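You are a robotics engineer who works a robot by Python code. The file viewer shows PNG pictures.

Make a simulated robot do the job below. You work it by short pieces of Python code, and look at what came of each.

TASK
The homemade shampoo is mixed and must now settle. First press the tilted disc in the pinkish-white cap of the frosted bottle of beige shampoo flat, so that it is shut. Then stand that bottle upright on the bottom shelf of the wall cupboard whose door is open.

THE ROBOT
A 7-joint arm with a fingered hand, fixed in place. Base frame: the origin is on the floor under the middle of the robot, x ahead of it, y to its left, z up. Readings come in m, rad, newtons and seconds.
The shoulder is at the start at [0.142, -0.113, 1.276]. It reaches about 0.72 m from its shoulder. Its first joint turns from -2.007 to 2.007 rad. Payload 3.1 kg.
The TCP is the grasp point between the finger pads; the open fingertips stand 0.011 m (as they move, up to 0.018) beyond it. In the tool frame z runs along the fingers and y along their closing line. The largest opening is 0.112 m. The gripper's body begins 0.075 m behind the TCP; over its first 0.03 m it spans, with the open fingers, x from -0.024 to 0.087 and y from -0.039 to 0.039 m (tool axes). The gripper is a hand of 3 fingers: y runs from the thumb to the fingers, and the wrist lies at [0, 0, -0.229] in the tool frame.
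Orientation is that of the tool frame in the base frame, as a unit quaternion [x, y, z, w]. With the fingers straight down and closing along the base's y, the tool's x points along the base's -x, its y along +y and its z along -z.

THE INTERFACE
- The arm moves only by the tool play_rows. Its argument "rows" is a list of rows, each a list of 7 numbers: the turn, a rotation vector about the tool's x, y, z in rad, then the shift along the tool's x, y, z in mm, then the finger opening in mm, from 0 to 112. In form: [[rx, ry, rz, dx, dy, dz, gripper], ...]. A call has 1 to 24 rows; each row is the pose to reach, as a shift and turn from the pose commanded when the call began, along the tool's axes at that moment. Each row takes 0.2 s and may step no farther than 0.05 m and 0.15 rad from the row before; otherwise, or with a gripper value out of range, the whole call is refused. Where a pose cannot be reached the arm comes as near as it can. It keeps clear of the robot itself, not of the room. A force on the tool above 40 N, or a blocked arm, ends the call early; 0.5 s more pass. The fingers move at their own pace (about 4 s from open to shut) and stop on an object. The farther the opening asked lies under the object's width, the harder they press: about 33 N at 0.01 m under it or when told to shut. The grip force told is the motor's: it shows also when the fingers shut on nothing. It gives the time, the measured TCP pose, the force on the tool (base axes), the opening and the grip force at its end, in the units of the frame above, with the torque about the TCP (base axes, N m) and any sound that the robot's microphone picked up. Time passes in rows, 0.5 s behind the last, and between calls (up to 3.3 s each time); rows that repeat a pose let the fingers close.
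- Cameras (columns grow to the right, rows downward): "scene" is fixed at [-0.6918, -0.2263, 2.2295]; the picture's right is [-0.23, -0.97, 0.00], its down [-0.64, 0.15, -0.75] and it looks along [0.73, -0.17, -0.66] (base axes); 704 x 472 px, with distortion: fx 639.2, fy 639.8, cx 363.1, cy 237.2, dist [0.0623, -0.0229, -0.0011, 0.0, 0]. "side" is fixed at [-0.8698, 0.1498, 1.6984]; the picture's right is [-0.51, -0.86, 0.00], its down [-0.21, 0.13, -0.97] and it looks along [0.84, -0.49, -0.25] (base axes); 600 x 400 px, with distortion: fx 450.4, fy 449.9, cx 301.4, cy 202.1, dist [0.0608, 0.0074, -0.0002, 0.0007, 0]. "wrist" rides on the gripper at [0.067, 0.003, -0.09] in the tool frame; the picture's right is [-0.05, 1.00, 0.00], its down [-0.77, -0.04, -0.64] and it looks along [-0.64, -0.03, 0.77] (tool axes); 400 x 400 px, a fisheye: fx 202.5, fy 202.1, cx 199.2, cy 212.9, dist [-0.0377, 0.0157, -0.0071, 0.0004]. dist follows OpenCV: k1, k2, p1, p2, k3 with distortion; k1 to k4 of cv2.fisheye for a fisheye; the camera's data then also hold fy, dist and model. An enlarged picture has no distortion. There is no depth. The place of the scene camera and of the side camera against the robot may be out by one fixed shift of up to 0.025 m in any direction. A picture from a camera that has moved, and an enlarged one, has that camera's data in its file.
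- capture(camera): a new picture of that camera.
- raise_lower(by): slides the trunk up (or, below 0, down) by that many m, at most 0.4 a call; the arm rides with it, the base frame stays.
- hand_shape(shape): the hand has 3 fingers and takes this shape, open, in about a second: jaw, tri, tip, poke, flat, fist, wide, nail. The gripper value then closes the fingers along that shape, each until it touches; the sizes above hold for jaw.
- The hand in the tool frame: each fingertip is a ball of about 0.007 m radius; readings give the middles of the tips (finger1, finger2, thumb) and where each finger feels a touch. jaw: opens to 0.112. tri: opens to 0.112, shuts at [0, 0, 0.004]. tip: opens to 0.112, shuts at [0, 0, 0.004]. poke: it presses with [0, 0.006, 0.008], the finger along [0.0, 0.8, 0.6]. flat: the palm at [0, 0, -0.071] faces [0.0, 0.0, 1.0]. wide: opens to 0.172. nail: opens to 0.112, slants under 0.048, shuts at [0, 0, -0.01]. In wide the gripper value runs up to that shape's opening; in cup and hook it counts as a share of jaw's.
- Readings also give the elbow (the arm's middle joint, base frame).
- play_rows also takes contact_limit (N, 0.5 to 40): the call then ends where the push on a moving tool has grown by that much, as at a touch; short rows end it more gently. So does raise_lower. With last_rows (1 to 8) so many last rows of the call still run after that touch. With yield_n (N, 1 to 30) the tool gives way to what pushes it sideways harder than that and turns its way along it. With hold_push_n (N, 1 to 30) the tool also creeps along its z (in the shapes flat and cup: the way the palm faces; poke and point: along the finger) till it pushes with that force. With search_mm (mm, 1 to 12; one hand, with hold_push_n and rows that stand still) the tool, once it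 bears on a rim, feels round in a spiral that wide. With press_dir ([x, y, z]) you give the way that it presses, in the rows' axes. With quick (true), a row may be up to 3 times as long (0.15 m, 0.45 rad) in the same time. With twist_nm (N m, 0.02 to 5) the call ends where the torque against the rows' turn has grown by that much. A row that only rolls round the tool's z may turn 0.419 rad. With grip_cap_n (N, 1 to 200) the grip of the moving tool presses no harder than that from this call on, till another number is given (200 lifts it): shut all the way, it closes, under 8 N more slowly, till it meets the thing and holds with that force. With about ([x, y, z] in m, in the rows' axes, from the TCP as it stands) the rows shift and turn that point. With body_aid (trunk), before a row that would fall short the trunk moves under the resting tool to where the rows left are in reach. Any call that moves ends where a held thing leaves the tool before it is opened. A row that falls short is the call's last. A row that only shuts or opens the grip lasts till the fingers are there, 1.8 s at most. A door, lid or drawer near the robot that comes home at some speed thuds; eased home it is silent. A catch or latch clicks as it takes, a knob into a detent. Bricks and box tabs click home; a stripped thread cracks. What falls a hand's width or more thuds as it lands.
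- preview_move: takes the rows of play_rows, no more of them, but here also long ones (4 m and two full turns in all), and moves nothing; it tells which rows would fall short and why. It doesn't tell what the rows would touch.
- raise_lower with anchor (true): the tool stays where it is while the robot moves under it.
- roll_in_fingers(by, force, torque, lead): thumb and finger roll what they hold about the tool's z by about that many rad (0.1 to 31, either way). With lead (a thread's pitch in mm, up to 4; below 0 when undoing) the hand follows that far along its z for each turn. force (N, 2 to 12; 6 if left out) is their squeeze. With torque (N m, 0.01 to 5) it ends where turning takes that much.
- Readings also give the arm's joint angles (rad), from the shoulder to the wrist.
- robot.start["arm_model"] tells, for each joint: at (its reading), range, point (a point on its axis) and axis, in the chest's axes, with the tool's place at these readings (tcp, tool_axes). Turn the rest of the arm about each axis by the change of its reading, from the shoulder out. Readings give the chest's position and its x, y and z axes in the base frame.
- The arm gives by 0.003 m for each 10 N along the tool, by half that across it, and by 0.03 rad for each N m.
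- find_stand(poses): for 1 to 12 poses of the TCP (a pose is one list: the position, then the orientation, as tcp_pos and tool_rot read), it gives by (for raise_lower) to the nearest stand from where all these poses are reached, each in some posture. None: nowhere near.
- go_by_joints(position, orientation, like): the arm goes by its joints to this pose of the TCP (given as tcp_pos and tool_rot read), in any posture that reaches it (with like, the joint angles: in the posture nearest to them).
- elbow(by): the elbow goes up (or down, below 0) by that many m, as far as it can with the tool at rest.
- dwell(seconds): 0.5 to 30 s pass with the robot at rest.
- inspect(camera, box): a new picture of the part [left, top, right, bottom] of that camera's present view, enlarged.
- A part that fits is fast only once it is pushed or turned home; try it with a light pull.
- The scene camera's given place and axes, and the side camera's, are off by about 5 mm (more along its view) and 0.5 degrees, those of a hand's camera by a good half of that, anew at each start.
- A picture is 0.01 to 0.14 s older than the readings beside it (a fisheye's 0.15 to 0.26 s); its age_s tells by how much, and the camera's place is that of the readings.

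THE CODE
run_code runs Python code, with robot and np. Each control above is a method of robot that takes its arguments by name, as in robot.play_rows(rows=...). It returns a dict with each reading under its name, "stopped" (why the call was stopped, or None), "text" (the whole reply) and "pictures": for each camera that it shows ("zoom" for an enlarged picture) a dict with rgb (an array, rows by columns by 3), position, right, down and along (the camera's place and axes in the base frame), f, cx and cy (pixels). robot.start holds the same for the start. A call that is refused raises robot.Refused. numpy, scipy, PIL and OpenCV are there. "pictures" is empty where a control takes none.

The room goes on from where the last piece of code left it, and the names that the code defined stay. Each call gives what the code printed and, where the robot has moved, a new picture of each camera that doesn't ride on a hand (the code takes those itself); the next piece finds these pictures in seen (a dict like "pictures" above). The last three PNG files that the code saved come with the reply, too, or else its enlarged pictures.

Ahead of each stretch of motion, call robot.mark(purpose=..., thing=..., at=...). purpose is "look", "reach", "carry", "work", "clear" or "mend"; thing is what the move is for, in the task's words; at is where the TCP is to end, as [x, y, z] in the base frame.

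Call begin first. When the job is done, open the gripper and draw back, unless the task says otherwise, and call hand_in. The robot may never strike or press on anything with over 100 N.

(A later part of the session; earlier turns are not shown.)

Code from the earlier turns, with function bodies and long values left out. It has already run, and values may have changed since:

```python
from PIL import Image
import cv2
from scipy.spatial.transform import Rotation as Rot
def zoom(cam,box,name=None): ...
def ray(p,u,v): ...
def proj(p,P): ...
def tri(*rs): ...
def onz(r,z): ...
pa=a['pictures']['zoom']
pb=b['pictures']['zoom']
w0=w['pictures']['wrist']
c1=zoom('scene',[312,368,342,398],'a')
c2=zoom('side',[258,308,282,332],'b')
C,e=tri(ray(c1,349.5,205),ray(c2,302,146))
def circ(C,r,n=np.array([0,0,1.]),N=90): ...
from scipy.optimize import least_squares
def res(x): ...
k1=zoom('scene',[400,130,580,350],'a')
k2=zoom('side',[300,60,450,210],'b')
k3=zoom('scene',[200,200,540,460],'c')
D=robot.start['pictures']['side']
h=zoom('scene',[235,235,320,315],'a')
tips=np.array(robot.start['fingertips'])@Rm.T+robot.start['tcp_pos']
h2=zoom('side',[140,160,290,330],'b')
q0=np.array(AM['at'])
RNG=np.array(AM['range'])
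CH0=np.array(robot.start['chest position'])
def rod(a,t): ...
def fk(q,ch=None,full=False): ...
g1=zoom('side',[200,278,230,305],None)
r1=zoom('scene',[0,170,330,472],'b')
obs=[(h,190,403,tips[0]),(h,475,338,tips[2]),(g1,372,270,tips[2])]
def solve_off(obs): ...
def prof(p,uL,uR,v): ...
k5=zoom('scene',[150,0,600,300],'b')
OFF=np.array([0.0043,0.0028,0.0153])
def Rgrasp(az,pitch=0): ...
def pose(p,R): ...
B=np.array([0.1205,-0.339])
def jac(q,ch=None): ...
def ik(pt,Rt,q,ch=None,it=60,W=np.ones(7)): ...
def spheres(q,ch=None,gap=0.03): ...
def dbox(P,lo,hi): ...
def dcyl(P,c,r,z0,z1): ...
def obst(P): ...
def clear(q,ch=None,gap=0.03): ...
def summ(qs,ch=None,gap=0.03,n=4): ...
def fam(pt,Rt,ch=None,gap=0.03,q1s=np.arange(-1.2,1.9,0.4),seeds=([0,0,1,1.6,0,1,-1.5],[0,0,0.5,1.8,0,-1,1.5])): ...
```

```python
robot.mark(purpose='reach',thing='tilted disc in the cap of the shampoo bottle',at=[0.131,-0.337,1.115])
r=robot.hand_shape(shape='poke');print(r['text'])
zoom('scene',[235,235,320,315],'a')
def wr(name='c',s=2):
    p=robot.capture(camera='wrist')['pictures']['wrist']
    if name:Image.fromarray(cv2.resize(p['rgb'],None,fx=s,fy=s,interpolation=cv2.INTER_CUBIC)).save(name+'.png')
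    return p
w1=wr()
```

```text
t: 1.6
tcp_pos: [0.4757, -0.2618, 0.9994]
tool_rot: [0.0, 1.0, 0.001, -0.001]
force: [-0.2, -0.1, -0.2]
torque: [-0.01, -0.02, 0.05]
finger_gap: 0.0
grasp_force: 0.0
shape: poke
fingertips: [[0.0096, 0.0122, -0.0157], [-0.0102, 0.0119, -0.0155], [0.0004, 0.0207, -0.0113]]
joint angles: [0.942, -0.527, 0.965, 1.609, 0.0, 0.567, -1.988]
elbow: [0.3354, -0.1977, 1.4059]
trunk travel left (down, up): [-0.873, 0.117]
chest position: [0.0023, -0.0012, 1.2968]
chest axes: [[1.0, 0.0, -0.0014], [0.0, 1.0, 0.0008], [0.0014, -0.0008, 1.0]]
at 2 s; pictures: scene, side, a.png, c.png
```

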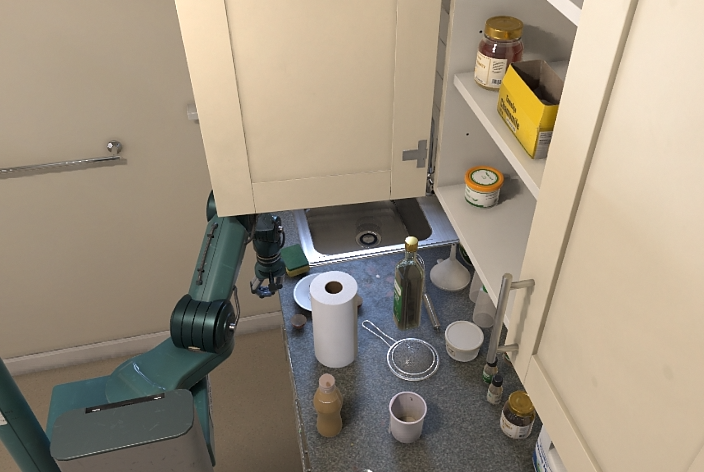

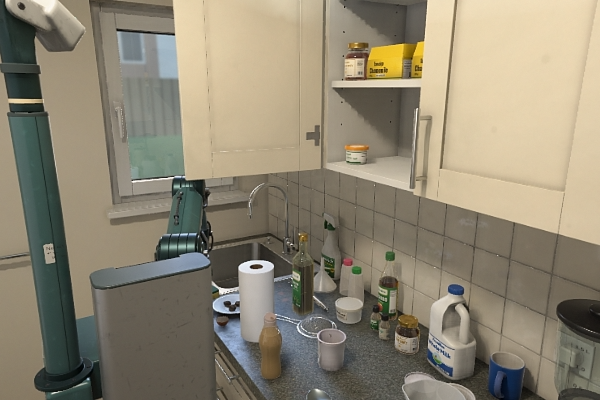

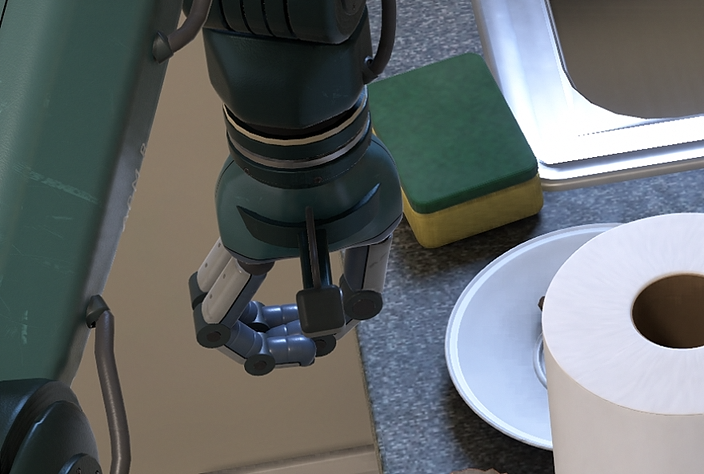

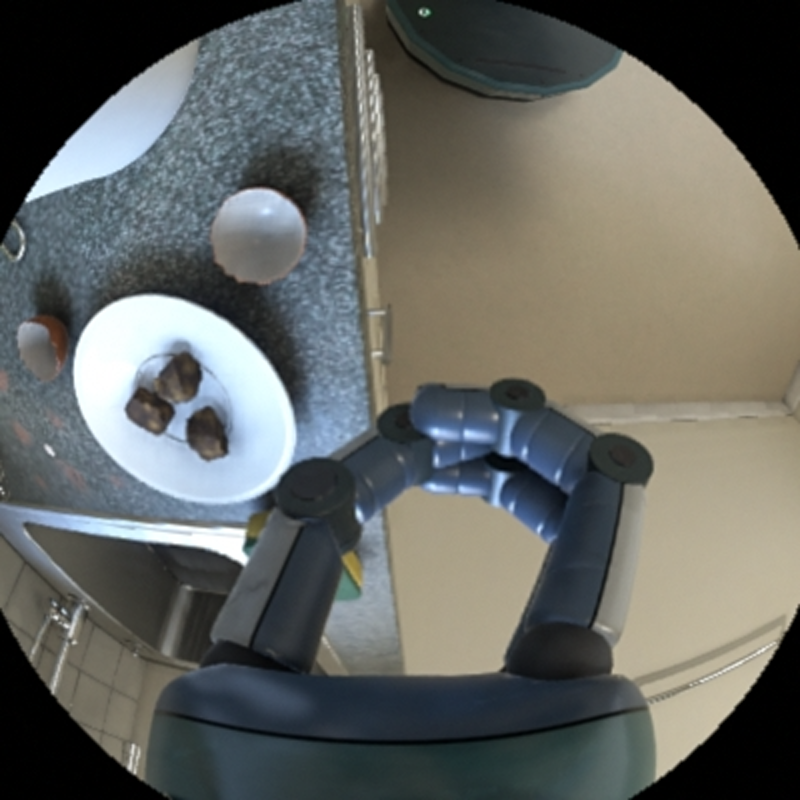

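```python
c=robot.capture(camera='wrist');print(c['text'])
z1=zoom('wrist',[110,150,340,340],'a')
z2=zoom('scene',[245,272,290,302],'b')
z3=zoom('side',[190,270,230,305],'c')
def tipsW(r):
    return np.array(r['fingertips'])@Rot.from_quat(r['tool_rot']).as_matrix().T+r['tcp_pos']
print(proj(z1,tipsW(r)),proj(z2,tipsW(r)+OFF))
Rm=Rot.from_quat(r['tool_rot']).as_matrix()
print(proj(z1,Rm@[0,0,0.004]+r['tcp_pos']),proj(z2,Rm@[0,0,0.004]+r['tcp_pos']+OFF))
print(robot.preview_move(rows=[[0,0,0,0,0,0,112]])['text'])
```

```text
taken
[[168.2369 122.7404]
 [166.227  158.2406]
 [186.8141 132.8755]] [[375.5406 349.2043]
 [363.4057 265.1978]
 [320.1255 336.5764]]
[[138.1594 114.3767]] [[453.2019 378.3502]]
every row is in reach
fingertips at the last pose, as now bent (base frame): [[0.464, -0.248, 1.016], [0.484, -0.248, 1.016], [0.474, -0.239, 1.012]]
at 2 s; pictures: scene, side, a.png, b.png, c.png
```

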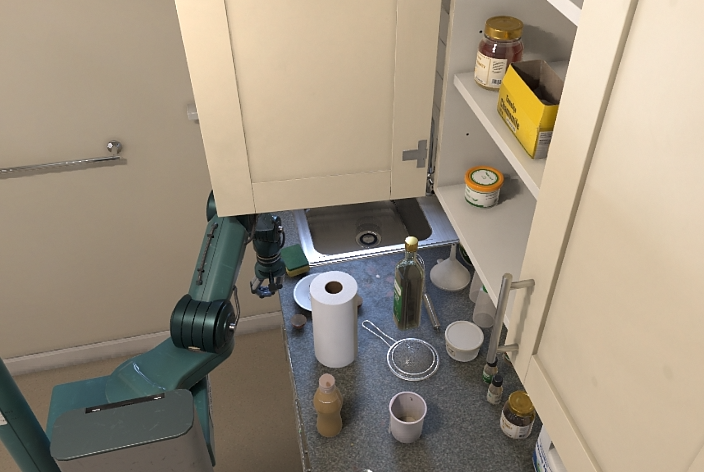

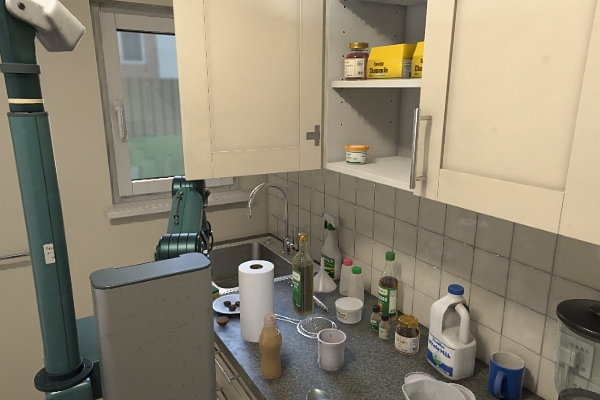

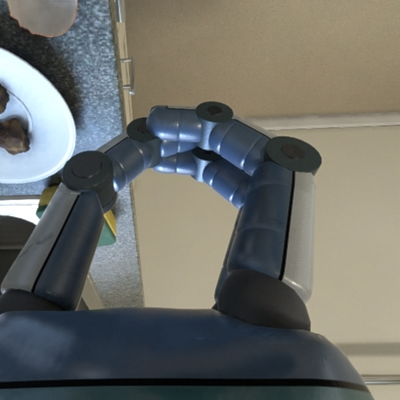

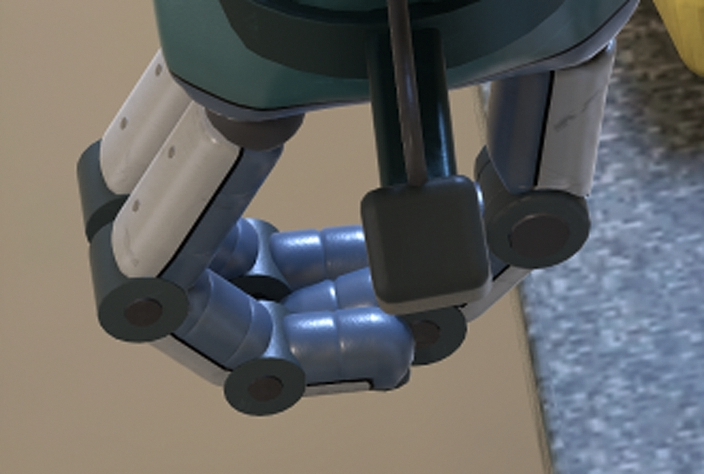

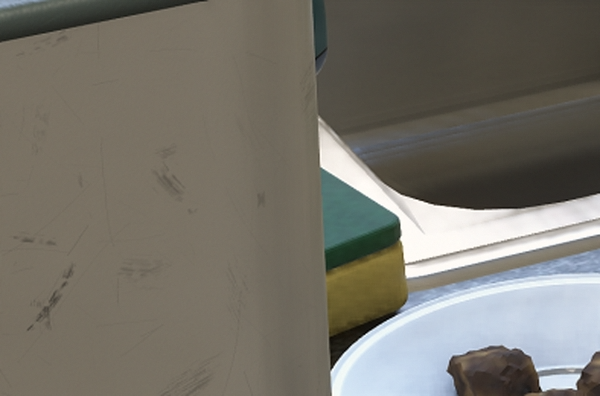

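```python
o,d=ray(k2,400,339);hp=np.array([-0.1716,-0.5353]);t=((hp-o[:2])@d[:2])/(d[:2]@d[:2]);print('handle bottom',o+t*d-OFF)
o,d=ray(k2,403,356);print('right door corner',onz((o,d),1.462)-OFF)
o,d=ray(k1,455,150);print('right door edge', o+d*(-0.575-o[1])/d[1]-OFF)
for uv in[(60,178),(60,190)]:
    o,d=ray(k5,*uv);print('open door handle?',o+d*(0.322-o[0])/d[0]-OFF)
CAP=np.array([0.1250,-0.3363,1.0967])-OFF
ud=np.array([np.cos(0.2),np.sin(0.2),0])
F2=np.array([-0.0099,0.0619,0.0048])
qs0=np.array(r['joint angles']);W1=np.ones(7);W1[0]=0
for az in(-120,-130,-140):
  for pit in(22,28):
    R=Rgrasp(az,pit);hov=CAP+0.010*ud+[0,0,0.03]-R@F2
    for q1 in(-0.6,-0.9):
        q,e=ik(hov,R,[q1,1.9,1.0,1.7,-2,1.3,-1.8],None,150,W1)
        qs=[qs0+(q-qs0)*t for t in np.linspace(0,1,21)]
        print(az,pit,np.round(q,2),round(e,4),np.round(hov,3),'end',summ([q],None,0.11,2),'path',summ(qs[1:],None,0.03,3))
```

```text
handle bottom [-0.1773 -0.5395  1.4703]
right door corner [-0.1504 -0.5707  1.4467]
right door edge [-0.1393 -0.5778  1.7273]
open door handle? [ 0.3177 -0.1552  1.6418]
open door handle? [ 0.3177 -0.1526  1.627 ]
-120 22 [-0.6   1.76  0.88  2.04 -2.11  1.06 -1.78] 0.0 [ 0.184 -0.367  1.122] end [(0.017, 'roll', 'fing', 0), (0.021, 'door', 'fore', 0)] path [(-0.041, 'roll', 'fing', 11), (-0.004, 'door', 'elbow', 14), (0.009, 'dhandle', 'elbow', 8)]
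-120 22 [-0.9   2.02  0.95  1.81 -1.99  1.   -1.94] 0.0 [ 0.184 -0.367  1.122] end [(0.017, 'roll', 'fing', 0), (0.039, 'door', 'fore', 0)] path [(-0.036, 'roll', 'fing', 11), (0.008, 'door', 'upper', 0), (0.012, 'dhandle', 'elbow', 0)]
-120 28 [-0.6   1.79  0.8   2.03 -2.07  0.91 -1.88] 0.0 [ 0.184 -0.368  1.122] end [(0.007, 'door', 'fore', 0), (0.018, 'roll', 'fing', 0)] path [(-0.049, 'roll', 'fing', 10), (-0.012, 'door', 'elbow', 13), (0.002, 'dhandle', 'elbow', 8)]
-120 28 [-0.9   2.04  0.89  1.8  -1.92  0.87 -2.05] 0.0 [ 0.184 -0.368  1.122] end [(0.018, 'roll', 'fing', 0), (0.028, 'door', 'fore', 0)] path [(-0.042, 'roll', 'fing', 12), (0.008, 'door', 'upper', 1), (0.011, 'dhandle', 'elbow', 0)]
-130 22 [-0.6   1.73  0.95  1.83 -1.83  1.06 -1.96] 0.0 [ 0.178 -0.376  1.122] end [(0.018, 'roll', 'fing', 0), (0.024, 'door', 'elbow', 0)] path [(-0.046, 'roll', 'fing', 12), (0.006, 'door', 'elbow', 14), (0.011, 'dhandle', 'elbow', 0)]
-130 22 [-0.9   1.99  1.04  1.57 -1.71  1.04 -2.14] 0.0 [ 0.178 -0.376  1.122] end [(0.018, 'roll', 'fing', 0), (0.045, 'door', 'fore', 0)] path [(-0.041, 'roll', 'fing', 12), (0.009, 'door', 'upper', 0), (0.013, 'dhandle', 'elbow', 0)]
-130 28 [-0.6   1.76  0.88  1.83 -1.77  0.94 -2.06] 0.0 [ 0.178 -0.377  1.122] end [(0.01, 'door', 'fore', 0), (0.02, 'roll', 'fing', 0)] path [(-0.051, 'roll', 'fing', 11), (-0.004, 'door', 'elbow', 14), (0.009, 'dhandle', 'elbow', 8)]
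-130 28 [-0.9   2.02  0.98  1.57 -1.62  0.94 -2.25] 0.0 [ 0.178 -0.377  1.122] end [(0.02, 'roll', 'fing', 0), (0.031, 'door', 'fore', 0)] path [(-0.045, 'roll', 'fing', 13), (0.008, 'door', 'upper', 0), (0.012, 'dhandle', 'elbow', 0)]
-140 22 [-0.6   1.72  1.04  1.58 -1.58  1.12 -2.14] 0.0 [ 0.171 -0.384  1.122] end [(0.027, 'roll', 'fing', 0), (0.031, 'door', 'elbow', 0)] path [(-0.056, 'roll', 'fing', 13), (0.009, 'door', 'upper', 0), (0.012, 'dhandle', 'elbow', 0)]
-140 22 [-0.9   1.99  1.17  1.27 -1.47  1.14 -2.34] 0.0 [ 0.171 -0.384  1.122] end [(0.027, 'roll', 'fing', 0), (0.058, 'door', 'fore', 0)] path [(-0.052, 'roll', 'fing', 14), (0.01, 'door', 'upper', 0), (0.014, 'dhandle', 'elbow', 0)]
-140 28 [-0.6   1.75  0.97  1.59 -1.51  1.02 -2.24] 0.0 [ 0.17  -0.385  1.122] end [(0.019, 'door', 'fore', 0), (0.03, 'roll', 'fing', 0)] path [(-0.06, 'roll', 'fing', 13), (0.007, 'door', 'elbow', 15), (0.012, 'dhandle', 'elbow', 0)]
-140 28 [-0.9   2.02  1.11  1.28 -1.38  1.06 -2.44] 0.0 [ 0.17  -0.385  1.122] end [(0.03, 'roll', 'fing', 0), (0.042, 'door', 'fore', 0)] path [(-0.055, 'roll', 'fing', 13), (0.009, 'door', 'upper', 0), (0.013, 'dhandle', 'elbow', 0)]
at 2 s; pictures: none, as the robot has not moved
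```

```python
TH=np.array([0,-0.063,0.0042])
for az in(-130,-140,-150):
  for pit in(24,30):
    R=Rgrasp(az,pit);hov=CAP+0.010*ud+[0,0,0.035]-R@TH
    for q1 in(-0.7,-0.9,-1.1):
        q,e=ik(hov,R,[q1,1.9,1.0,1.7,-2,1.3,-1.8],None,150,W1)
        qs=[qs0+(q-qs0)*t for t in np.linspace(0,1,21)]
        print(az,pit,np.round(q,2),round(e,4),np.round(hov,3),'end',summ([q],None,0.11,2),'path',summ(qs[3:],None,0.03,3))
```

```text
-130 24 [-0.7   2.04  0.8   2.33 -2.21  1.14 -1.59] 0.0 [ 0.085 -0.294  1.118] end [(0.035, 'trunk', 'wrist', 0), (0.036, 'door', 'fore', 0)] path [(-0.021, 'roll', 'fing', 5), (-0.02, 'door', 'elbow', 10), (-0.001, 'dhandle', 'elbow', 6)]
-130 24 [-0.9   2.18  0.82  2.21 -2.11  1.09 -1.68] 0.0 [ 0.085 -0.294  1.118] end [(0.035, 'trunk', 'wrist', 0), (0.048, 'door', 'fore', 0)] path [(-0.011, 'roll', 'fing', 6), (-0.004, 'door', 'elbow', 9), (0.007, 'dhandle', 'elbow', 4)]
-130 24 [-1.1   2.32  0.85  2.1  -2.    1.06 -1.76] 0.0 [ 0.085 -0.294  1.118] end [(0.035, 'trunk', 'wrist', 0), (0.062, 'door', 'fore', 0)] path [(0.003, 'roll', 'fing', 6), (0.009, 'door', 'upper', 0), (0.012, 'dhandle', 'elbow', 0)]
-130 30 [-0.7   2.08  0.7   2.33 -2.2   0.98 -1.68] 0.0 [ 0.085 -0.294  1.118] end [(0.035, 'door', 'fore', 0), (0.04, 'trunk', 'wrist', 0)] path [(-0.029, 'roll', 'fing', 5), (-0.028, 'door', 'elbow', 9), (-0.008, 'dhandle', 'elbow', 6)]
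-130 30 [-0.9   2.22  0.73  2.21 -2.08  0.94 -1.77] 0.0 [ 0.085 -0.294  1.118] end [(0.04, 'trunk', 'wrist', 0), (0.049, 'door', 'fore', 0)] path [(-0.018, 'roll', 'fing', 6), (-0.011, 'door', 'elbow', 9), (0.0, 'dhandle', 'elbow', 4)]
-130 30 [-1.1   2.35  0.77  2.1  -1.96  0.92 -1.86] 0.0 [ 0.085 -0.294  1.118] end [(0.04, 'trunk', 'wrist', 0), (0.062, 'door', 'fore', 0)] path [(-0.002, 'roll', 'fing', 7), (0.005, 'door', 'elbow', 8), (0.008, 'dhandle', 'elbow', 1)]
-140 24 [-0.7   1.93  0.82  2.19 -1.87  1.11 -1.7 ] 0.0 [ 0.093 -0.286  1.118] end [(0.026, 'door', 'fore', 0), (0.068, 'trunk', 'hand', 0)] path [(-0.009, 'door', 'elbow', 11), (-0.009, 'roll', 'fing', 6), (0.004, 'dhandle', 'elbow', 5)]
-140 24 [-0.9   2.09  0.86  2.06 -1.78  1.09 -1.81] 0.0 [ 0.093 -0.286  1.118] end [(0.039, 'door', 'fore', 0), (0.068, 'trunk', 'hand', 0)] path [(0.001, 'roll', 'fing', 7), (0.007, 'door', 'elbow', 10), (0.011, 'dhandle', 'elbow', 0)]
-140 24 [-1.1   2.23  0.9   1.94 -1.69  1.09 -1.91] 0.0 [ 0.093 -0.286  1.118] end [(0.053, 'door', 'fore', 0), (0.068, 'trunk', 'hand', 0)] path [(0.011, 'door', 'upper', 0), (0.014, 'dhandle', 'elbow', 0), (0.015, 'roll', 'fing', 7)]
-140 30 [-0.7   1.97  0.74  2.21 -1.85  0.98 -1.79] 0.0 [ 0.093 -0.287  1.118] end [(0.02, 'door', 'fore', 0), (0.069, 'trunk', 'hand', 0)] path [(-0.017, 'door', 'elbow', 10), (-0.016, 'roll', 'fing', 6), (-0.003, 'dhandle', 'elbow', 5)]
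-140 30 [-0.9   2.12  0.78  2.08 -1.75  0.97 -1.9 ] 0.0 [ 0.093 -0.287  1.118] end [(0.035, 'door', 'fore', 0), (0.069, 'trunk', 'hand', 0)] path [(-0.004, 'roll', 'fing', 7), (-0.001, 'door', 'elbow', 9), (0.006, 'dhandle', 'elbow', 3)]
-140 30 [-1.1   2.27  0.82  1.95 -1.64  0.98 -2.  ] 0.0 [ 0.093 -0.287  1.118] end [(0.05, 'door', 'fore', 0), (0.069, 'trunk', 'hand', 0)] path [(0.009, 'door', 'upper', 0), (0.011, 'dhandle', 'elbow', 0), (0.011, 'roll', 'fing', 8)]
-150 24 [-0.7   1.86  0.87  2.02 -1.57  1.14 -1.85] 0.0 [ 0.102 -0.281  1.118] end [(0.024, 'door', 'fore', 0), (0.066, 'dhandle', 'fore', 0)] path [(-0.001, 'roll', 'fing', 7), (0.001, 'door', 'elbow', 11), (0.01, 'dhandle', 'elbow', 0)]
-150 24 [-0.9   2.03  0.92  1.88 -1.49  1.15 -1.95] 0.0 [ 0.102 -0.281  1.118] end [(0.037, 'door', 'fore', 0), (0.082, 'dhandle', 'fore', 0)] path [(0.009, 'roll', 'fing', 8), (0.01, 'door', 'upper', 0), (0.013, 'dhandle', 'elbow', 0)]
-150 24 [-1.1   2.18  0.97  1.73 -1.41  1.18 -2.05] 0.0 [ 0.102 -0.281  1.118] end [(0.051, 'door', 'fore', 0), (0.086, 'trunk', 'fing', 0)] path [(0.013, 'door', 'upper', 0), (0.017, 'dhandle', 'elbow', 0), (0.022, 'roll', 'fing', 9)]
-150 30 [-0.7   1.9   0.79  2.04 -1.54  1.03 -1.93] 0.0 [ 0.102 -0.281  1.118] end [(0.013, 'door', 'fore', 0), (0.063, 'dhandle', 'fore', 0)] path [(-0.007, 'door', 'elbow', 11), (-0.007, 'roll', 'fing', 7), (0.003, 'dhandle', 'elbow', 5)]
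-150 30 [-0.9   2.06  0.84  1.9  -1.45  1.05 -2.04] 0.0 [ 0.102 -0.281  1.118] end [(0.028, 'door', 'fore', 0), (0.079, 'dhandle', 'fore', 0)] path [(0.004, 'roll', 'fing', 8), (0.008, 'door', 'upper', 0), (0.011, 'dhandle', 'elbow', 1)]
-150 30 [-1.1   2.22  0.9   1.76 -1.36  1.08 -2.13] 0.0 [ 0.102 -0.281  1.118] end [(0.043, 'door', 'fore', 0), (0.087, 'trunk', 'fing', 0)] path [(0.011, 'door', 'upper', 0), (0.014, 'dhandle', 'elbow', 0), (0.018, 'roll', 'fing', 9)]
at 2 s; pictures: none, as the robot has not moved
```

```python
for az,pit,P,q1 in[(-150,22,[0.115,-0.25,1.112],-1.15),(-150,22,[0.115,-0.25,1.112],-1.25),(-150,24,[0.12,-0.255,1.11],-1.25),(-145,24,[0.12,-0.255,1.11],-1.25),(-150,24,[0.13,-0.245,1.11],-1.3)]:
    R=Rgrasp(az,pit)
    q,e=ik(np.array(P),R,[q1,1.9,1.0,1.7,-2,1.3,-1.8],None,150,W1)
    qs=[qs0+(q-qs0)*t for t in np.linspace(0,1,21)]
    print(az,pit,np.round(q,2),round(e,4),'end',summ([q],None,0.11,2),'path',summ(qs[3:],None,0.03,4))
for q_ in qs[::2]:
    p,R_,pts,_,_=fk(q_,None,True);print(p,pts[3],summ([q_],None,0.03,3))
```

```text
-150 22 [-1.15  2.13  0.99  1.79 -1.37  1.24 -1.95] 0.0 end [(0.055, 'trunk', 'fing', 0), (0.067, 'door', 'fore', 0)] path [(0.014, 'door', 'upper', 0), (0.019, 'dhandle', 'elbow', 0), (0.048, 'roll', 'fing', 8), (0.071, 'trunk', 'hand', 17)]
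-150 22 [-1.25  2.21  1.01  1.72 -1.33  1.25 -2.  ] 0.0 end [(0.055, 'trunk', 'fing', 0), (0.073, 'door', 'fore', 0)] path [(0.016, 'door', 'upper', 0), (0.021, 'dhandle', 'elbow', 0), (0.055, 'roll', 'fing', 8), (0.07, 'trunk', 'fing', 16)]
-150 24 [-1.25  2.21  1.01  1.69 -1.31  1.23 -2.04] 0.0 end [(0.061, 'trunk', 'fing', 0), (0.07, 'door', 'fore', 0)] path [(0.016, 'door', 'upper', 0), (0.021, 'dhandle', 'elbow', 0), (0.053, 'roll', 'fing', 9), (0.076, 'counter', 'fing', 0)]
-145 24 [-1.25  2.21  0.97  1.8  -1.41  1.18 -1.97] 0.0 end [(0.061, 'trunk', 'fing', 0), (0.071, 'door', 'fore', 0)] path [(0.015, 'door', 'upper', 0), (0.02, 'dhandle', 'elbow', 0), (0.054, 'roll', 'fing', 8), (0.069, 'trunk', 'hand', 17)]
-150 24 [-1.3   2.21  1.02  1.67 -1.26  1.26 -2.05] 0.0 end [(0.051, 'trunk', 'fing', 0), (0.077, 'door', 'fore', 0)] path [(0.017, 'door', 'upper', 0), (0.023, 'dhandle', 'elbow', 0), (0.066, 'roll', 'fing', 9), (0.068, 'trunk', 'fing', 17)]
[ 0.4752 -0.2598  1.0012] [ 0.3374 -0.1991  1.4035] [(0.008, 'door', 'upper', 0), (0.011, 'dhandle', 'elbow', 0), (0.074, 'roll', 'cam', 0)]
[ 0.4662 -0.2618  0.9997] [ 0.3565 -0.1878  1.4024] [(0.012, 'door', 'upper', 0), (0.017, 'dhandle', 'elbow', 0), (0.072, 'roll', 'cam', 0)]
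[ 0.4511 -0.26    1.001 ] [ 0.3698 -0.1716  1.4012] [(0.023, 'door', 'upper', 0), (0.028, 'dhandle', 'elbow', 0), (0.071, 'roll', 'cam', 0)]
[ 0.4295 -0.2553  1.0052] [ 0.3765 -0.1519  1.4001] [(0.039, 'door', 'upper', 0), (0.041, 'dhandle', 'elbow', 0), (0.072, 'roll', 'cam', 0)]
[ 0.4013 -0.2489  1.0123] [ 0.3759 -0.1302  1.399 ] [(0.054, 'dhandle', 'elbow', 0), (0.055, 'door', 'elbow', 0), (0.074, 'roll', 'fing', 0)]
[ 0.3668 -0.2422  1.0225] [ 0.3678 -0.1078  1.3979] [(0.057, 'door', 'elbow', 0), (0.068, 'dhandle', 'elbow', 0), (0.068, 'roll', 'fing', 0)]
[ 0.3266 -0.2364  1.0354] [ 0.3524 -0.0864  1.3967] [(0.061, 'door', 'elbow', 0), (0.066, 'roll', 'fing', 0), (0.082, 'dhandle', 'elbow', 0)]
[ 0.2815 -0.2327  1.0509] [ 0.3301 -0.0675  1.3956] [(0.067, 'door', 'elbow', 0), (0.071, 'roll', 'fing', 0), (0.097, 'dhandle', 'fore', 0)]
[ 0.2327 -0.2324  1.0688] [ 0.3018 -0.0523  1.3944] [(0.077, 'door', 'fore', 0), (0.085, 'roll', 'fing', 0), (0.097, 'trunk', 'upper', 0)]
[ 0.1817 -0.2362  1.0886] [ 0.2684 -0.042   1.3933] [(0.075, 'door', 'fore', 0), (0.078, 'trunk', 'fing', 0), (0.107, 'roll', 'fing', 0)]
[ 0.13  -0.245  1.11 ] [ 0.2312 -0.0376  1.3922] [(0.068, 'trunk', 'fing', 0), (0.077, 'door', 'fore', 0), (0.12, 'dhandle', 'fore', 0)]
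at 2 s; pictures: none, as the robot has not moved
```

```python
RP=Rgrasp(-148,25);P1=np.array([0.12,-0.255,1.115])
qh,e=ik(P1,RP,[-1.25,1.9,1.0,1.7,-2,1.3,-1.8],None,150,W1)
qs=[qs0+(qh-qs0)*t for t in np.linspace(0,1,21)];print(qh,e,summ(qs[3:]))
robot.mark(purpose='reach',thing='tilted disc in the cap of the shampoo bottle',at=[float(x) for x in P1])
ps=pose(P1,RP)
r=robot.go_by_joints(position=ps[:3],orientation=ps[3:],like=[float(x) for x in qh]);print(r['text'])
if r['stopped'] is None:
    r=robot.hand_shape(shape='jaw');print(r['text'])
w2=wr()
```

```text
[-1.25    2.2176  0.9615  1.7503 -1.3396  1.1948 -2.035 ] 4.458359611356583e-07 [(0.015, 'door', 'upper', 0), (0.02, 'dhandle', 'elbow', 0), (0.054, 'roll', 'fing', 9), (0.075, 'trunk', 'hand', 17)]
t: 6.7
tcp_pos: [0.1197, -0.2543, 1.1158]
tool_rot: [-0.232, 0.81, -0.147, -0.518]
force: [-0.5, 0.3, -0.5]
torque: [-0.03, 0.01, -0.02]
finger_gap: 0.0
grasp_force: 0.2
shape: poke
fingertips: [[0.0101, 0.0097, -0.0282], [-0.0097, 0.0092, -0.0284], [0.0004, 0.0009, 0.0035]]
joint angles: [-1.166, 2.155, 0.941, 1.803, -1.37, 1.18, -2.005]
elbow: [0.2326, -0.0467, 1.409]
trunk travel left (down, up): [-0.873, 0.117]
chest position: [0.0002, 0.002, 1.297]
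chest axes: [[1.0, 0.0, -0.0004], [0.0, 1.0, -0.0011], [0.0004, 0.0011, 1.0]]
t: 7.6
tcp_pos: [0.1197, -0.2542, 1.1157]
tool_rot: [-0.232, 0.81, -0.148, -0.518]
force: [0.5, -0.4, 1.1]
torque: [0.02, 0.0, -0.01]
finger_gap: 0.1119
grasp_force: 0.0
shape: jaw
fingertips: [[0.0102, 0.0617, 0.005], [-0.0104, 0.0625, 0.0041], [0.0, -0.0618, 0.0036]]
joint angles: [-1.166, 2.155, 0.941, 1.803, -1.37, 1.18, -2.005]
elbow: [0.2336, -0.0465, 1.4061]
trunk travel left (down, up): [-0.873, 0.117]
chest position: [0.0002, 0.0021, 1.297]
chest axes: [[1.0, 0.0, -0.0004], [0.0, 1.0, -0.0011], [0.0004, 0.0011, 1.0]]
at 8 s; pictures: scene, side, c.png
```

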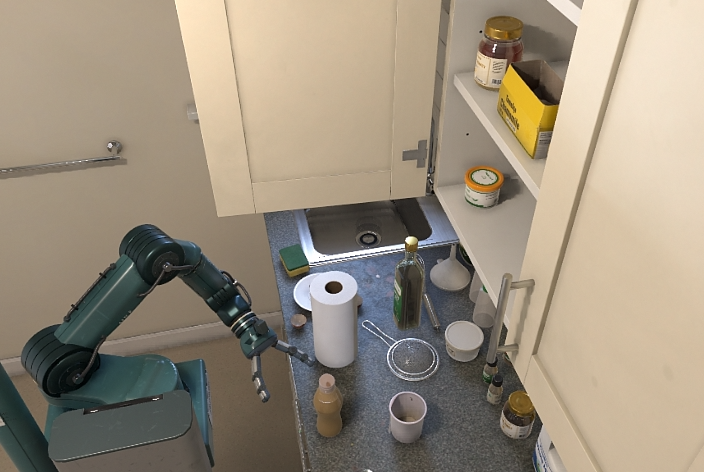

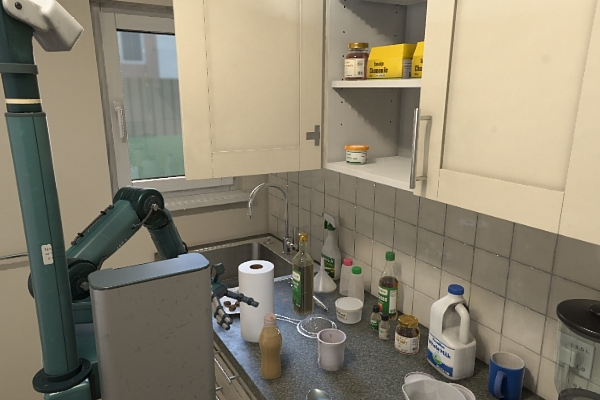

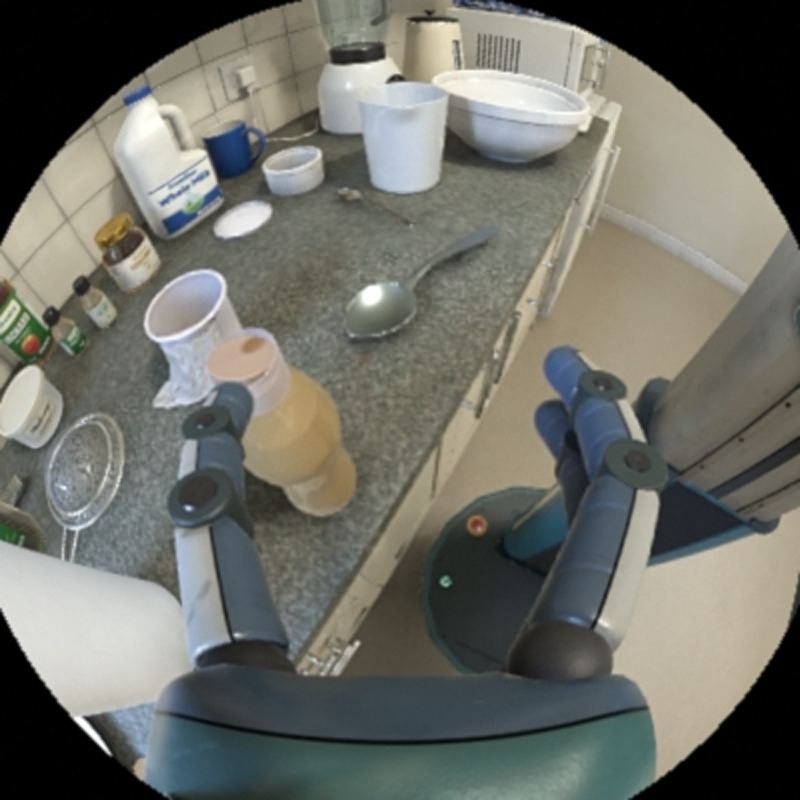

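```python
def mark_pts(p,Ps,name,circs=()):
    im=p['rgb'].copy()
    for u,v in proj(p,Ps): cv2.drawMarker(im,(int(round(u)),int(round(v))),(255,0,0),cv2.MARKER_CROSS,9,1)
    for cc in circs:
        for u,v in proj(p,cc)[::2]: cv2.circle(im,(int(round(u)),int(round(v))),0,(0,255,0),1)
    Image.fromarray(im).save(name+'.png');print(name,proj(p,Ps))
tp=tipsW(r);print(tp,CAP)
s1=zoom('scene',[295,345,345,395]);s2=zoom('side',[243,293,283,330]);s3=zoom('wrist',[95,155,155,215])
def ball(p,P,rr=0.007): return circ(P,rr,P-p['position'],40)
mark_pts(s1,np.array([tp[2],CAP])+OFF,'a',[ball(s1,tp[2]+OFF),circ(CAP+OFF,0.0172)])
mark_pts(s2,np.array([tp[2],CAP])+OFF,'b',[ball(s2,tp[2]+OFF),circ(CAP+OFF,0.0172)])
mark_pts(s3,np.array([tp[2],CAP]),'c',[ball(s3,tp[2]),circ(CAP,0.0172)])
Image.open('c.png').resize((800,800),Image.BICUBIC).save('c.png')
```

```text
[[ 0.0796 -0.2065  1.1229]
 [ 0.0872 -0.2008  1.1046]
 [ 0.1496 -0.3084  1.1142]] [ 0.1207 -0.3391  1.0814]
a [[253.8778 174.7475]
 [418.7181 342.0755]]
b [[211.3937 117.1374]
 [374.8742 253.6254]]
c [[ 74.5269 337.9452]
 [169.8322 202.2244]]
at 8 s; pictures: a.png, b.png, c.png
```

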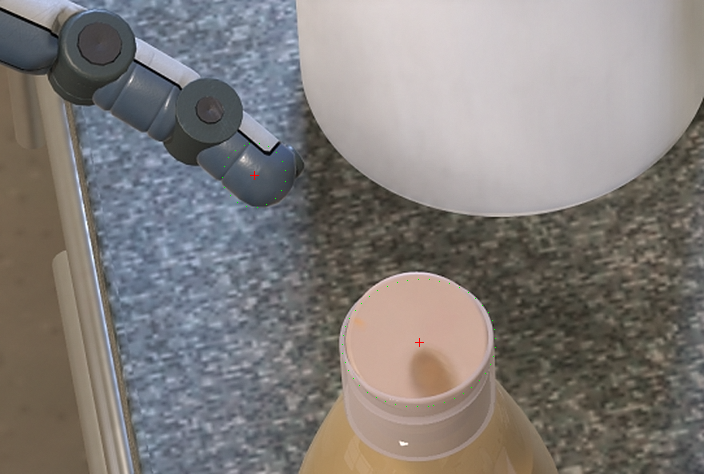

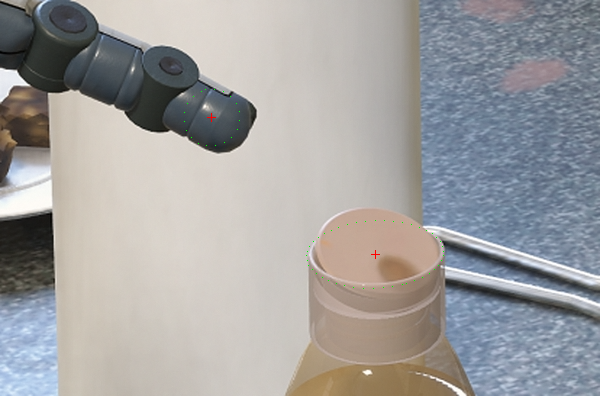

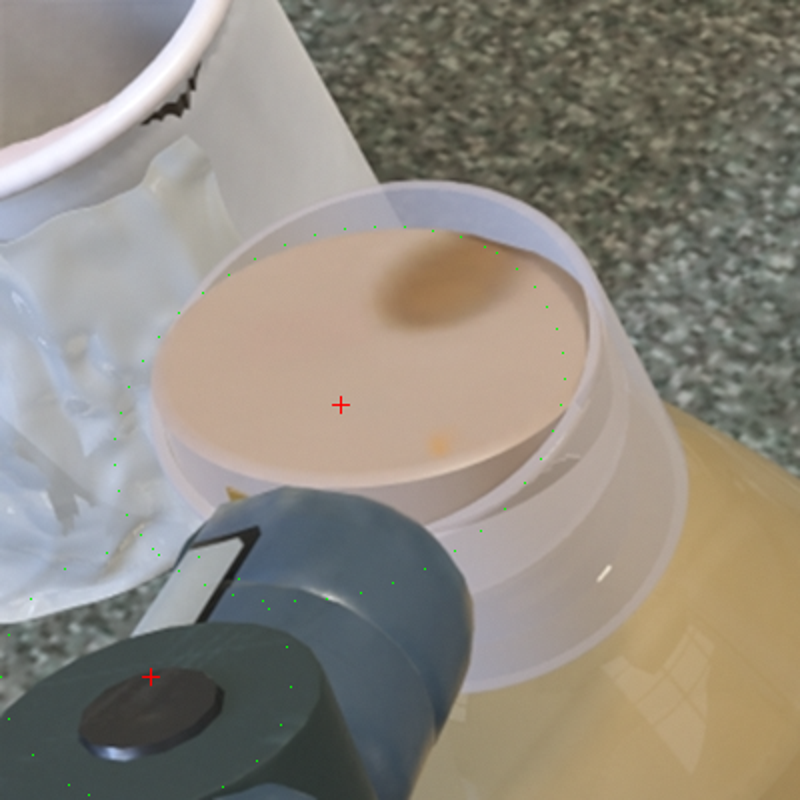

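```python
print(s3['f'],s3['age_s'],s3['position'])
rim=[(430,181),(380,186),(320,205),(260,237),(200,288),(160,345),(152,400),(160,460),(190,510),(490,190),(545,218),(585,265),(606,330),(597,395),(560,455),(500,510)]
def rr_(x):
    out=[]
    for u,v in rim:
        P=onz(ray(s3,u/2-0.25,v/2-0.25),x[2]);out.append(np.linalg.norm(P[:2]-x[:2])-0.0171)
    return np.array(out)*1000
s=least_squares(rr_,CAP);print(s.x,s.fun)
cw=proj(s3,s.x)[0];print(cw)
for z_ in(1.078,1.0814,1.085):print(onz(ray(s3,*cw),z_))
th,e=tri(ray(s1,262,175),ray(s2,219,121));print(th-tp[2],e)
print(tri(ray(s3,*cw),(c1['position']-(th-tp[2]),ray(c1,349.5,205)[1]),(c2['position']-(th-tp[2]),ray(c2,302,146)[1])))
print('spout',onz(ray(s3,237/2,495/2),s.x[2]+0.002)-s.x,'dimple',onz(ray(s3,452/2,280/2),s.x[2]-0.0033)-s.x)
dw=[(400,229),(330,236),(260,259),(200,297),(162,345),(156,390),(185,438),(240,472),(320,485),(400,480),(480,456),(545,420)]
def rd(x):
    n=np.array([-np.sin(x[3])*np.cos(x[4]),-np.sin(x[3])*np.sin(x[4]),np.cos(x[3])]);out=[]
    for u,v in dw:
        o,d=ray(s3,u/2-.25,v/2-.25);P=o+d*((x[:3]-o)@n)/(d@n);out.append(np.linalg.norm(P-x[:3])-0.0159)
    return np.r_[out,0.3*(x[:3]-s.x)]*1000
s_=least_squares(rd,[*s.x,0.35,0.2]);print(s_.x,np.degrees(s_.x[3:]),s_.fun)
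```

```text
1081.1 0.196 [ 0.1625 -0.2239  1.2164]
[ 0.1177 -0.3353  1.0857] [ 0.231   0.125  -0.1219 -0.1938 -0.0235  0.3155 -0.1378 -0.1343 -0.0059
  0.1479 -0.0796 -0.3166 -0.1058  0.1331  0.0424  0.0991]
[189.5496 181.6611]
[ 0.1151 -0.3419  1.078 ]
[ 0.1163 -0.339   1.0814]
[ 0.1175 -0.3359  1.085 ]
[0.0051 0.0007 0.0133] [0.00025308155319491305, 0.00025308155319477915]
(array([ 0.1179, -0.3363,  1.0851]), [0.0005704410197348552, 0.0010159169678191637, 0.0005817861206235427])
spout [0.0145 0.0003 0.002 ] dimple [-0.01   -0.003  -0.0033]
[ 0.1166 -0.3359  1.086   0.3246  0.2163] [18.5954 12.394 ] [-0.262   0.1325  0.1603  0.0127 -0.0684 -0.1665 -0.2218  0.1112  0.0742
  0.0894 -0.1204 -0.1435 -0.3518 -0.1622  0.1063]
at 8 s; pictures: none, as the robot has not moved
```

```python
from scipy.spatial.transform import Slerp
CAP=np.array([0.1182,-0.3362,1.085]);ud=np.array([np.cos(0.18),np.sin(0.18),0])
def cur(r): return np.array(r['tcp_pos']),Rot.from_quat(r['tool_rot']).as_matrix()
def to_rows(r,poses):
    p0,R0=cur(r)
    return [[*map(float,Rot.from_matrix(R0.T@R).as_rotvec()),*map(float,R0.T@(p-p0)*1000),float(g)] for p,R,g in poses]
def ease(n): t=np.arange(1,n+1)/n;return t*t*(3-2*t)
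def line(r,p1,R1,n,g,eased=True):
    p0,R0=cur(r);R1=R0 if R1 is None else R1
    sl=Slerp([0,1],Rot.from_matrix([R0,R1]))
    return [(p0+(np.array(p1)-p0)*t,sl(t).as_matrix(),g) for t in (ease(n) if eased else np.arange(1,n+1)/n)]
def sim(r,poses,q=None,ch=None):
    q=np.array(r['joint angles']) if q is None else q;ch=np.array(r['chest position']) if ch is None else ch;out=[];em=0
    for p,R,g in poses:
        q,e=ik(p,R,q,ch);out.append(q);em=max(em,e)
    return out,em
p0,R0=cur(r)
tgt=CAP+0.010*ud+[0,0,0.022]-R0@TH
poses=line(r,tgt,None,5,112)
qs,em=sim(r,poses);print(qs[-1],em,summ(qs,None,0.11))
pv=robot.preview_move(rows=to_rows(r,poses));print(pv['text'])
if 'every row' in pv['text']:
    robot.mark(purpose='reach',thing='tilted disc in the cap of the shampoo bottle',at=[float(x) for x in tgt])
    r=robot.play_rows(rows=to_rows(r,poses));print(r['text'])
tp=tipsW(r);print(tp[2],tp[2]-CAP)
OFF=np.array([0.0051,0.0007,0.0133])
def look3():
    global s1,s2,s3
    s1=zoom('scene',[305,360,345,400]);s2=zoom('side',[253,300,285,330]);s3=zoom('wrist',[70,170,160,260])
    mark_pts(s1,np.array([tp[2],CAP])+OFF,'a');mark_pts(s2,np.array([tp[2],CAP])+OFF,'b')
    mark_pts(s3,np.array([tp[2],CAP]),'c',[ball(s3,tp[2]),circ(CAP,0.0172)])
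    Image.open('c.png').resize((800,800),Image.BICUBIC).save('c.png')
look3()
```

```text
[-1.1136  2.2069  0.9824  1.7507 -1.4601  1.1443 -2.0216] 9.368030793439791e-07 [(0.054, 'door', 'fore', 4), (0.066, 'trunk', 'fing', 0), (0.102, 'dhandle', 'fore', 4), (0.117, 'roll', 'fing', 0)]
every row is in reach
fingertips at the last pose, as now bent (base frame): [[0.058, -0.232, 1.115], [0.065, -0.227, 1.097], [0.128, -0.334, 1.106]]
t: 9.1
tcp_pos: [0.0985, -0.2804, 1.1086]
tool_rot: [-0.232, 0.811, -0.147, -0.517]
force: [1.0, 0.3, 0.3]
torque: [-0.01, 0.01, 0.01]
finger_gap: 0.1112
grasp_force: 0.0
shape: jaw
fingertips: [[0.0105, 0.0636, 0.0049], [-0.01, 0.0628, 0.0049], [-0.0001, -0.0639, 0.0033]]
joint angles: [-0.976, 2.107, 0.942, 1.859, -1.525, 1.122, -1.95]
elbow: [0.226, -0.0741, 1.4066]
joints allow a turn about the tool's z of: [5.061, -1.571]
trunk travel left (down, up): [-0.873, 0.117]
chest position: [0.0005, 0.001, 1.2975]
chest axes: [[1.0, 0.0, -0.0005], [0.0, 1.0, -0.0008], [0.0005, 0.0008, 1.0]]
[ 0.1297 -0.3362  1.107 ] [ 0.0115 -0.      0.022 ]
a [[356.4819 125.9095]
 [372.9392 252.7305]]
b [[286.4001  96.0055]
 [313.5446 217.9097]]
c [[159.5145 166.8053]
 [256.5216 173.1243]]
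at 9 s; pictures: scene, side, a.png, b.png, c.png
```

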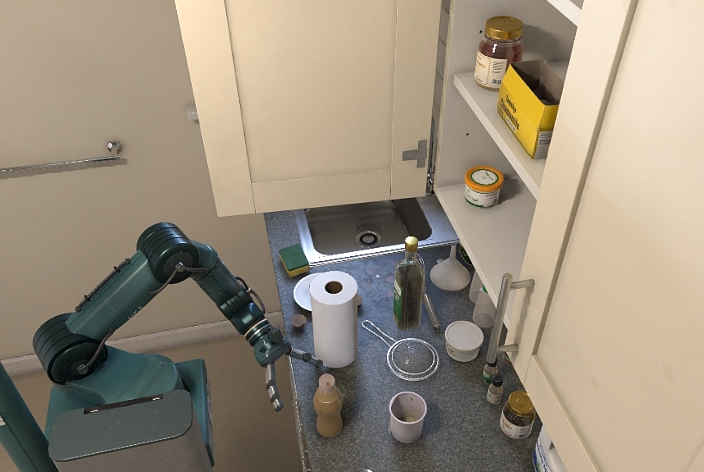

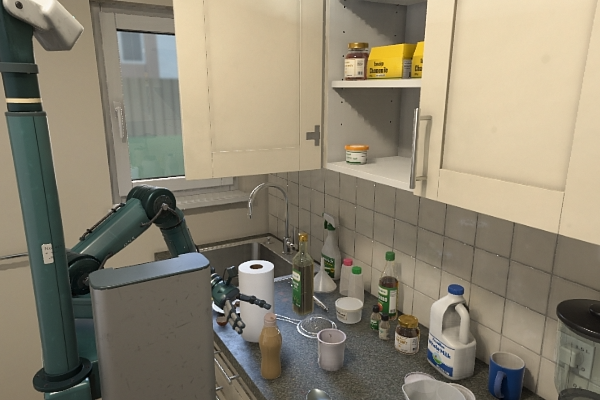

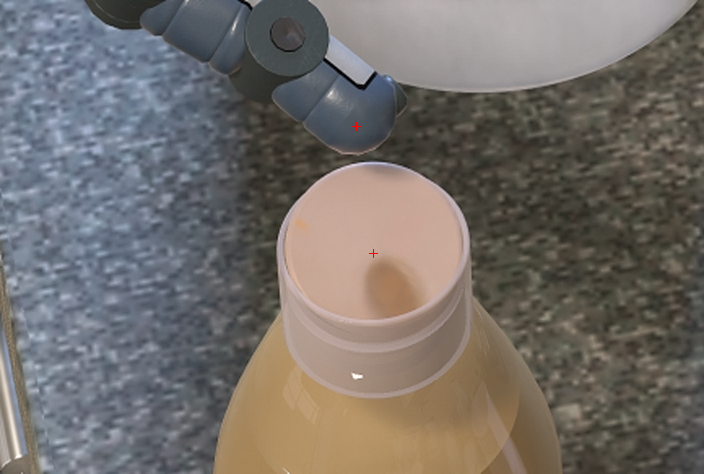

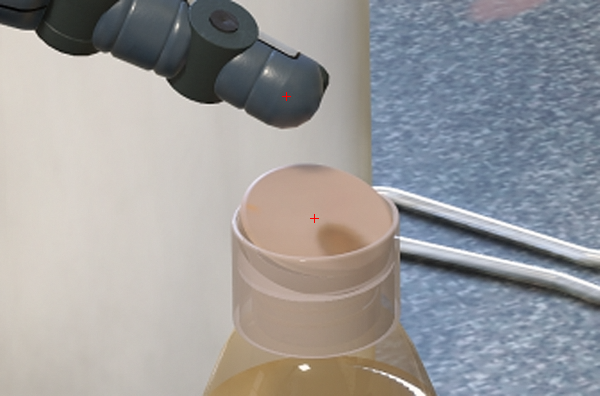

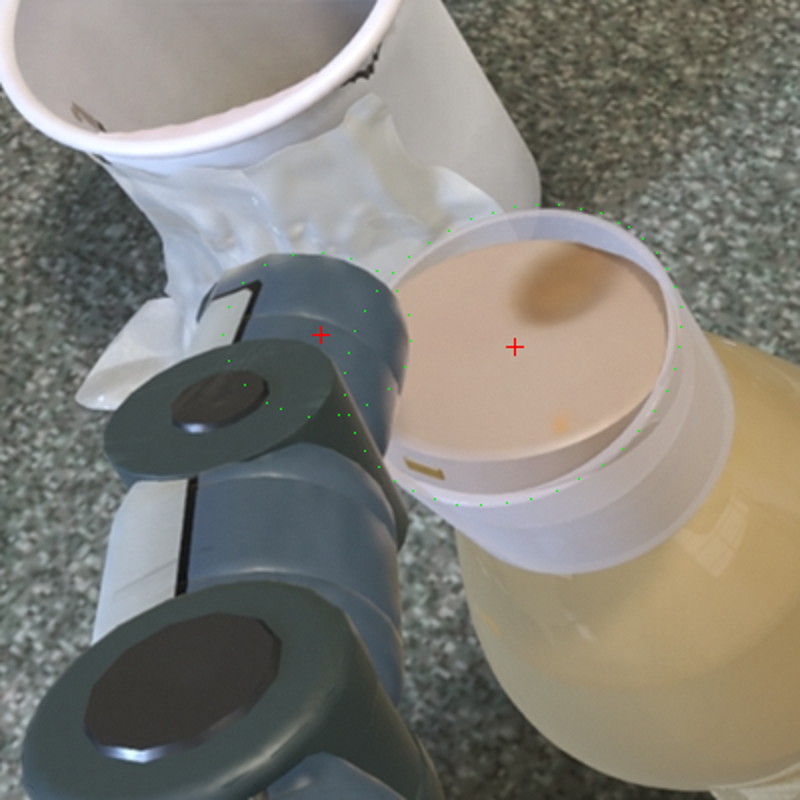

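```python
p0,R0=cur(r)
dz=[2.5,5.5,8,9.5,10.7,11.7,12.7,13.7,14.7,15.7,16.7,17.5,18]
poses=[(p0+np.array([-0.0010,0.0008,0])*min(1,d/8)+[0,0,-d/1000],R0,112) for d in dz]
robot.mark(purpose='work',thing='tilted disc in the cap of the shampoo bottle',at=[float(x) for x in poses[-1][0]])
r=robot.play_rows(rows=to_rows(r,poses),contact_limit=12);print(r['text'])
tp=tipsW(r);print(tp[2],tp[2]-CAP)
look3()
```

```text
t: 12.0
tcp_pos: [0.0986, -0.2793, 1.0925]
tool_rot: [-0.23, 0.811, -0.15, -0.517]
force: [0.5, -0.8, 3.0]
torque: [-0.15, -0.08, -0.02]
finger_gap: 0.1119
grasp_force: 0.0
shape: jaw
fingertips: [[0.0105, 0.0636, 0.0049], [-0.01, 0.0628, 0.0049], [-0.0001, -0.0639, 0.0033]]
touch: [-, -, [-0.0049, -0.0637, 0.0064]]
joint angles: [-0.906, 2.053, 0.988, 1.887, -1.578, 1.117, -1.861]
elbow: [0.2345, -0.0835, 1.3971]
joints allow a turn about the tool's z of: [5.061, -1.745]
trunk travel left (down, up): [-0.873, 0.117]
chest position: [0.0007, 0.0008, 1.2969]
chest axes: [[1.0, 0.0, -0.0005], [0.0, 1.0, -0.001], [0.0005, 0.001, 1.0]]
heard: click
[ 0.1298 -0.3351  1.0914] [0.0116 0.0011 0.0064]
a [[353.8238 180.0157]
 [372.9392 252.7305]]
b [[282.8269 166.8013]
 [313.5446 217.9097]]
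c [[151.431  167.3113]
 [212.0629 131.2503]]
at 12 s; pictures: scene, side, a.png, b.png, c.png
```

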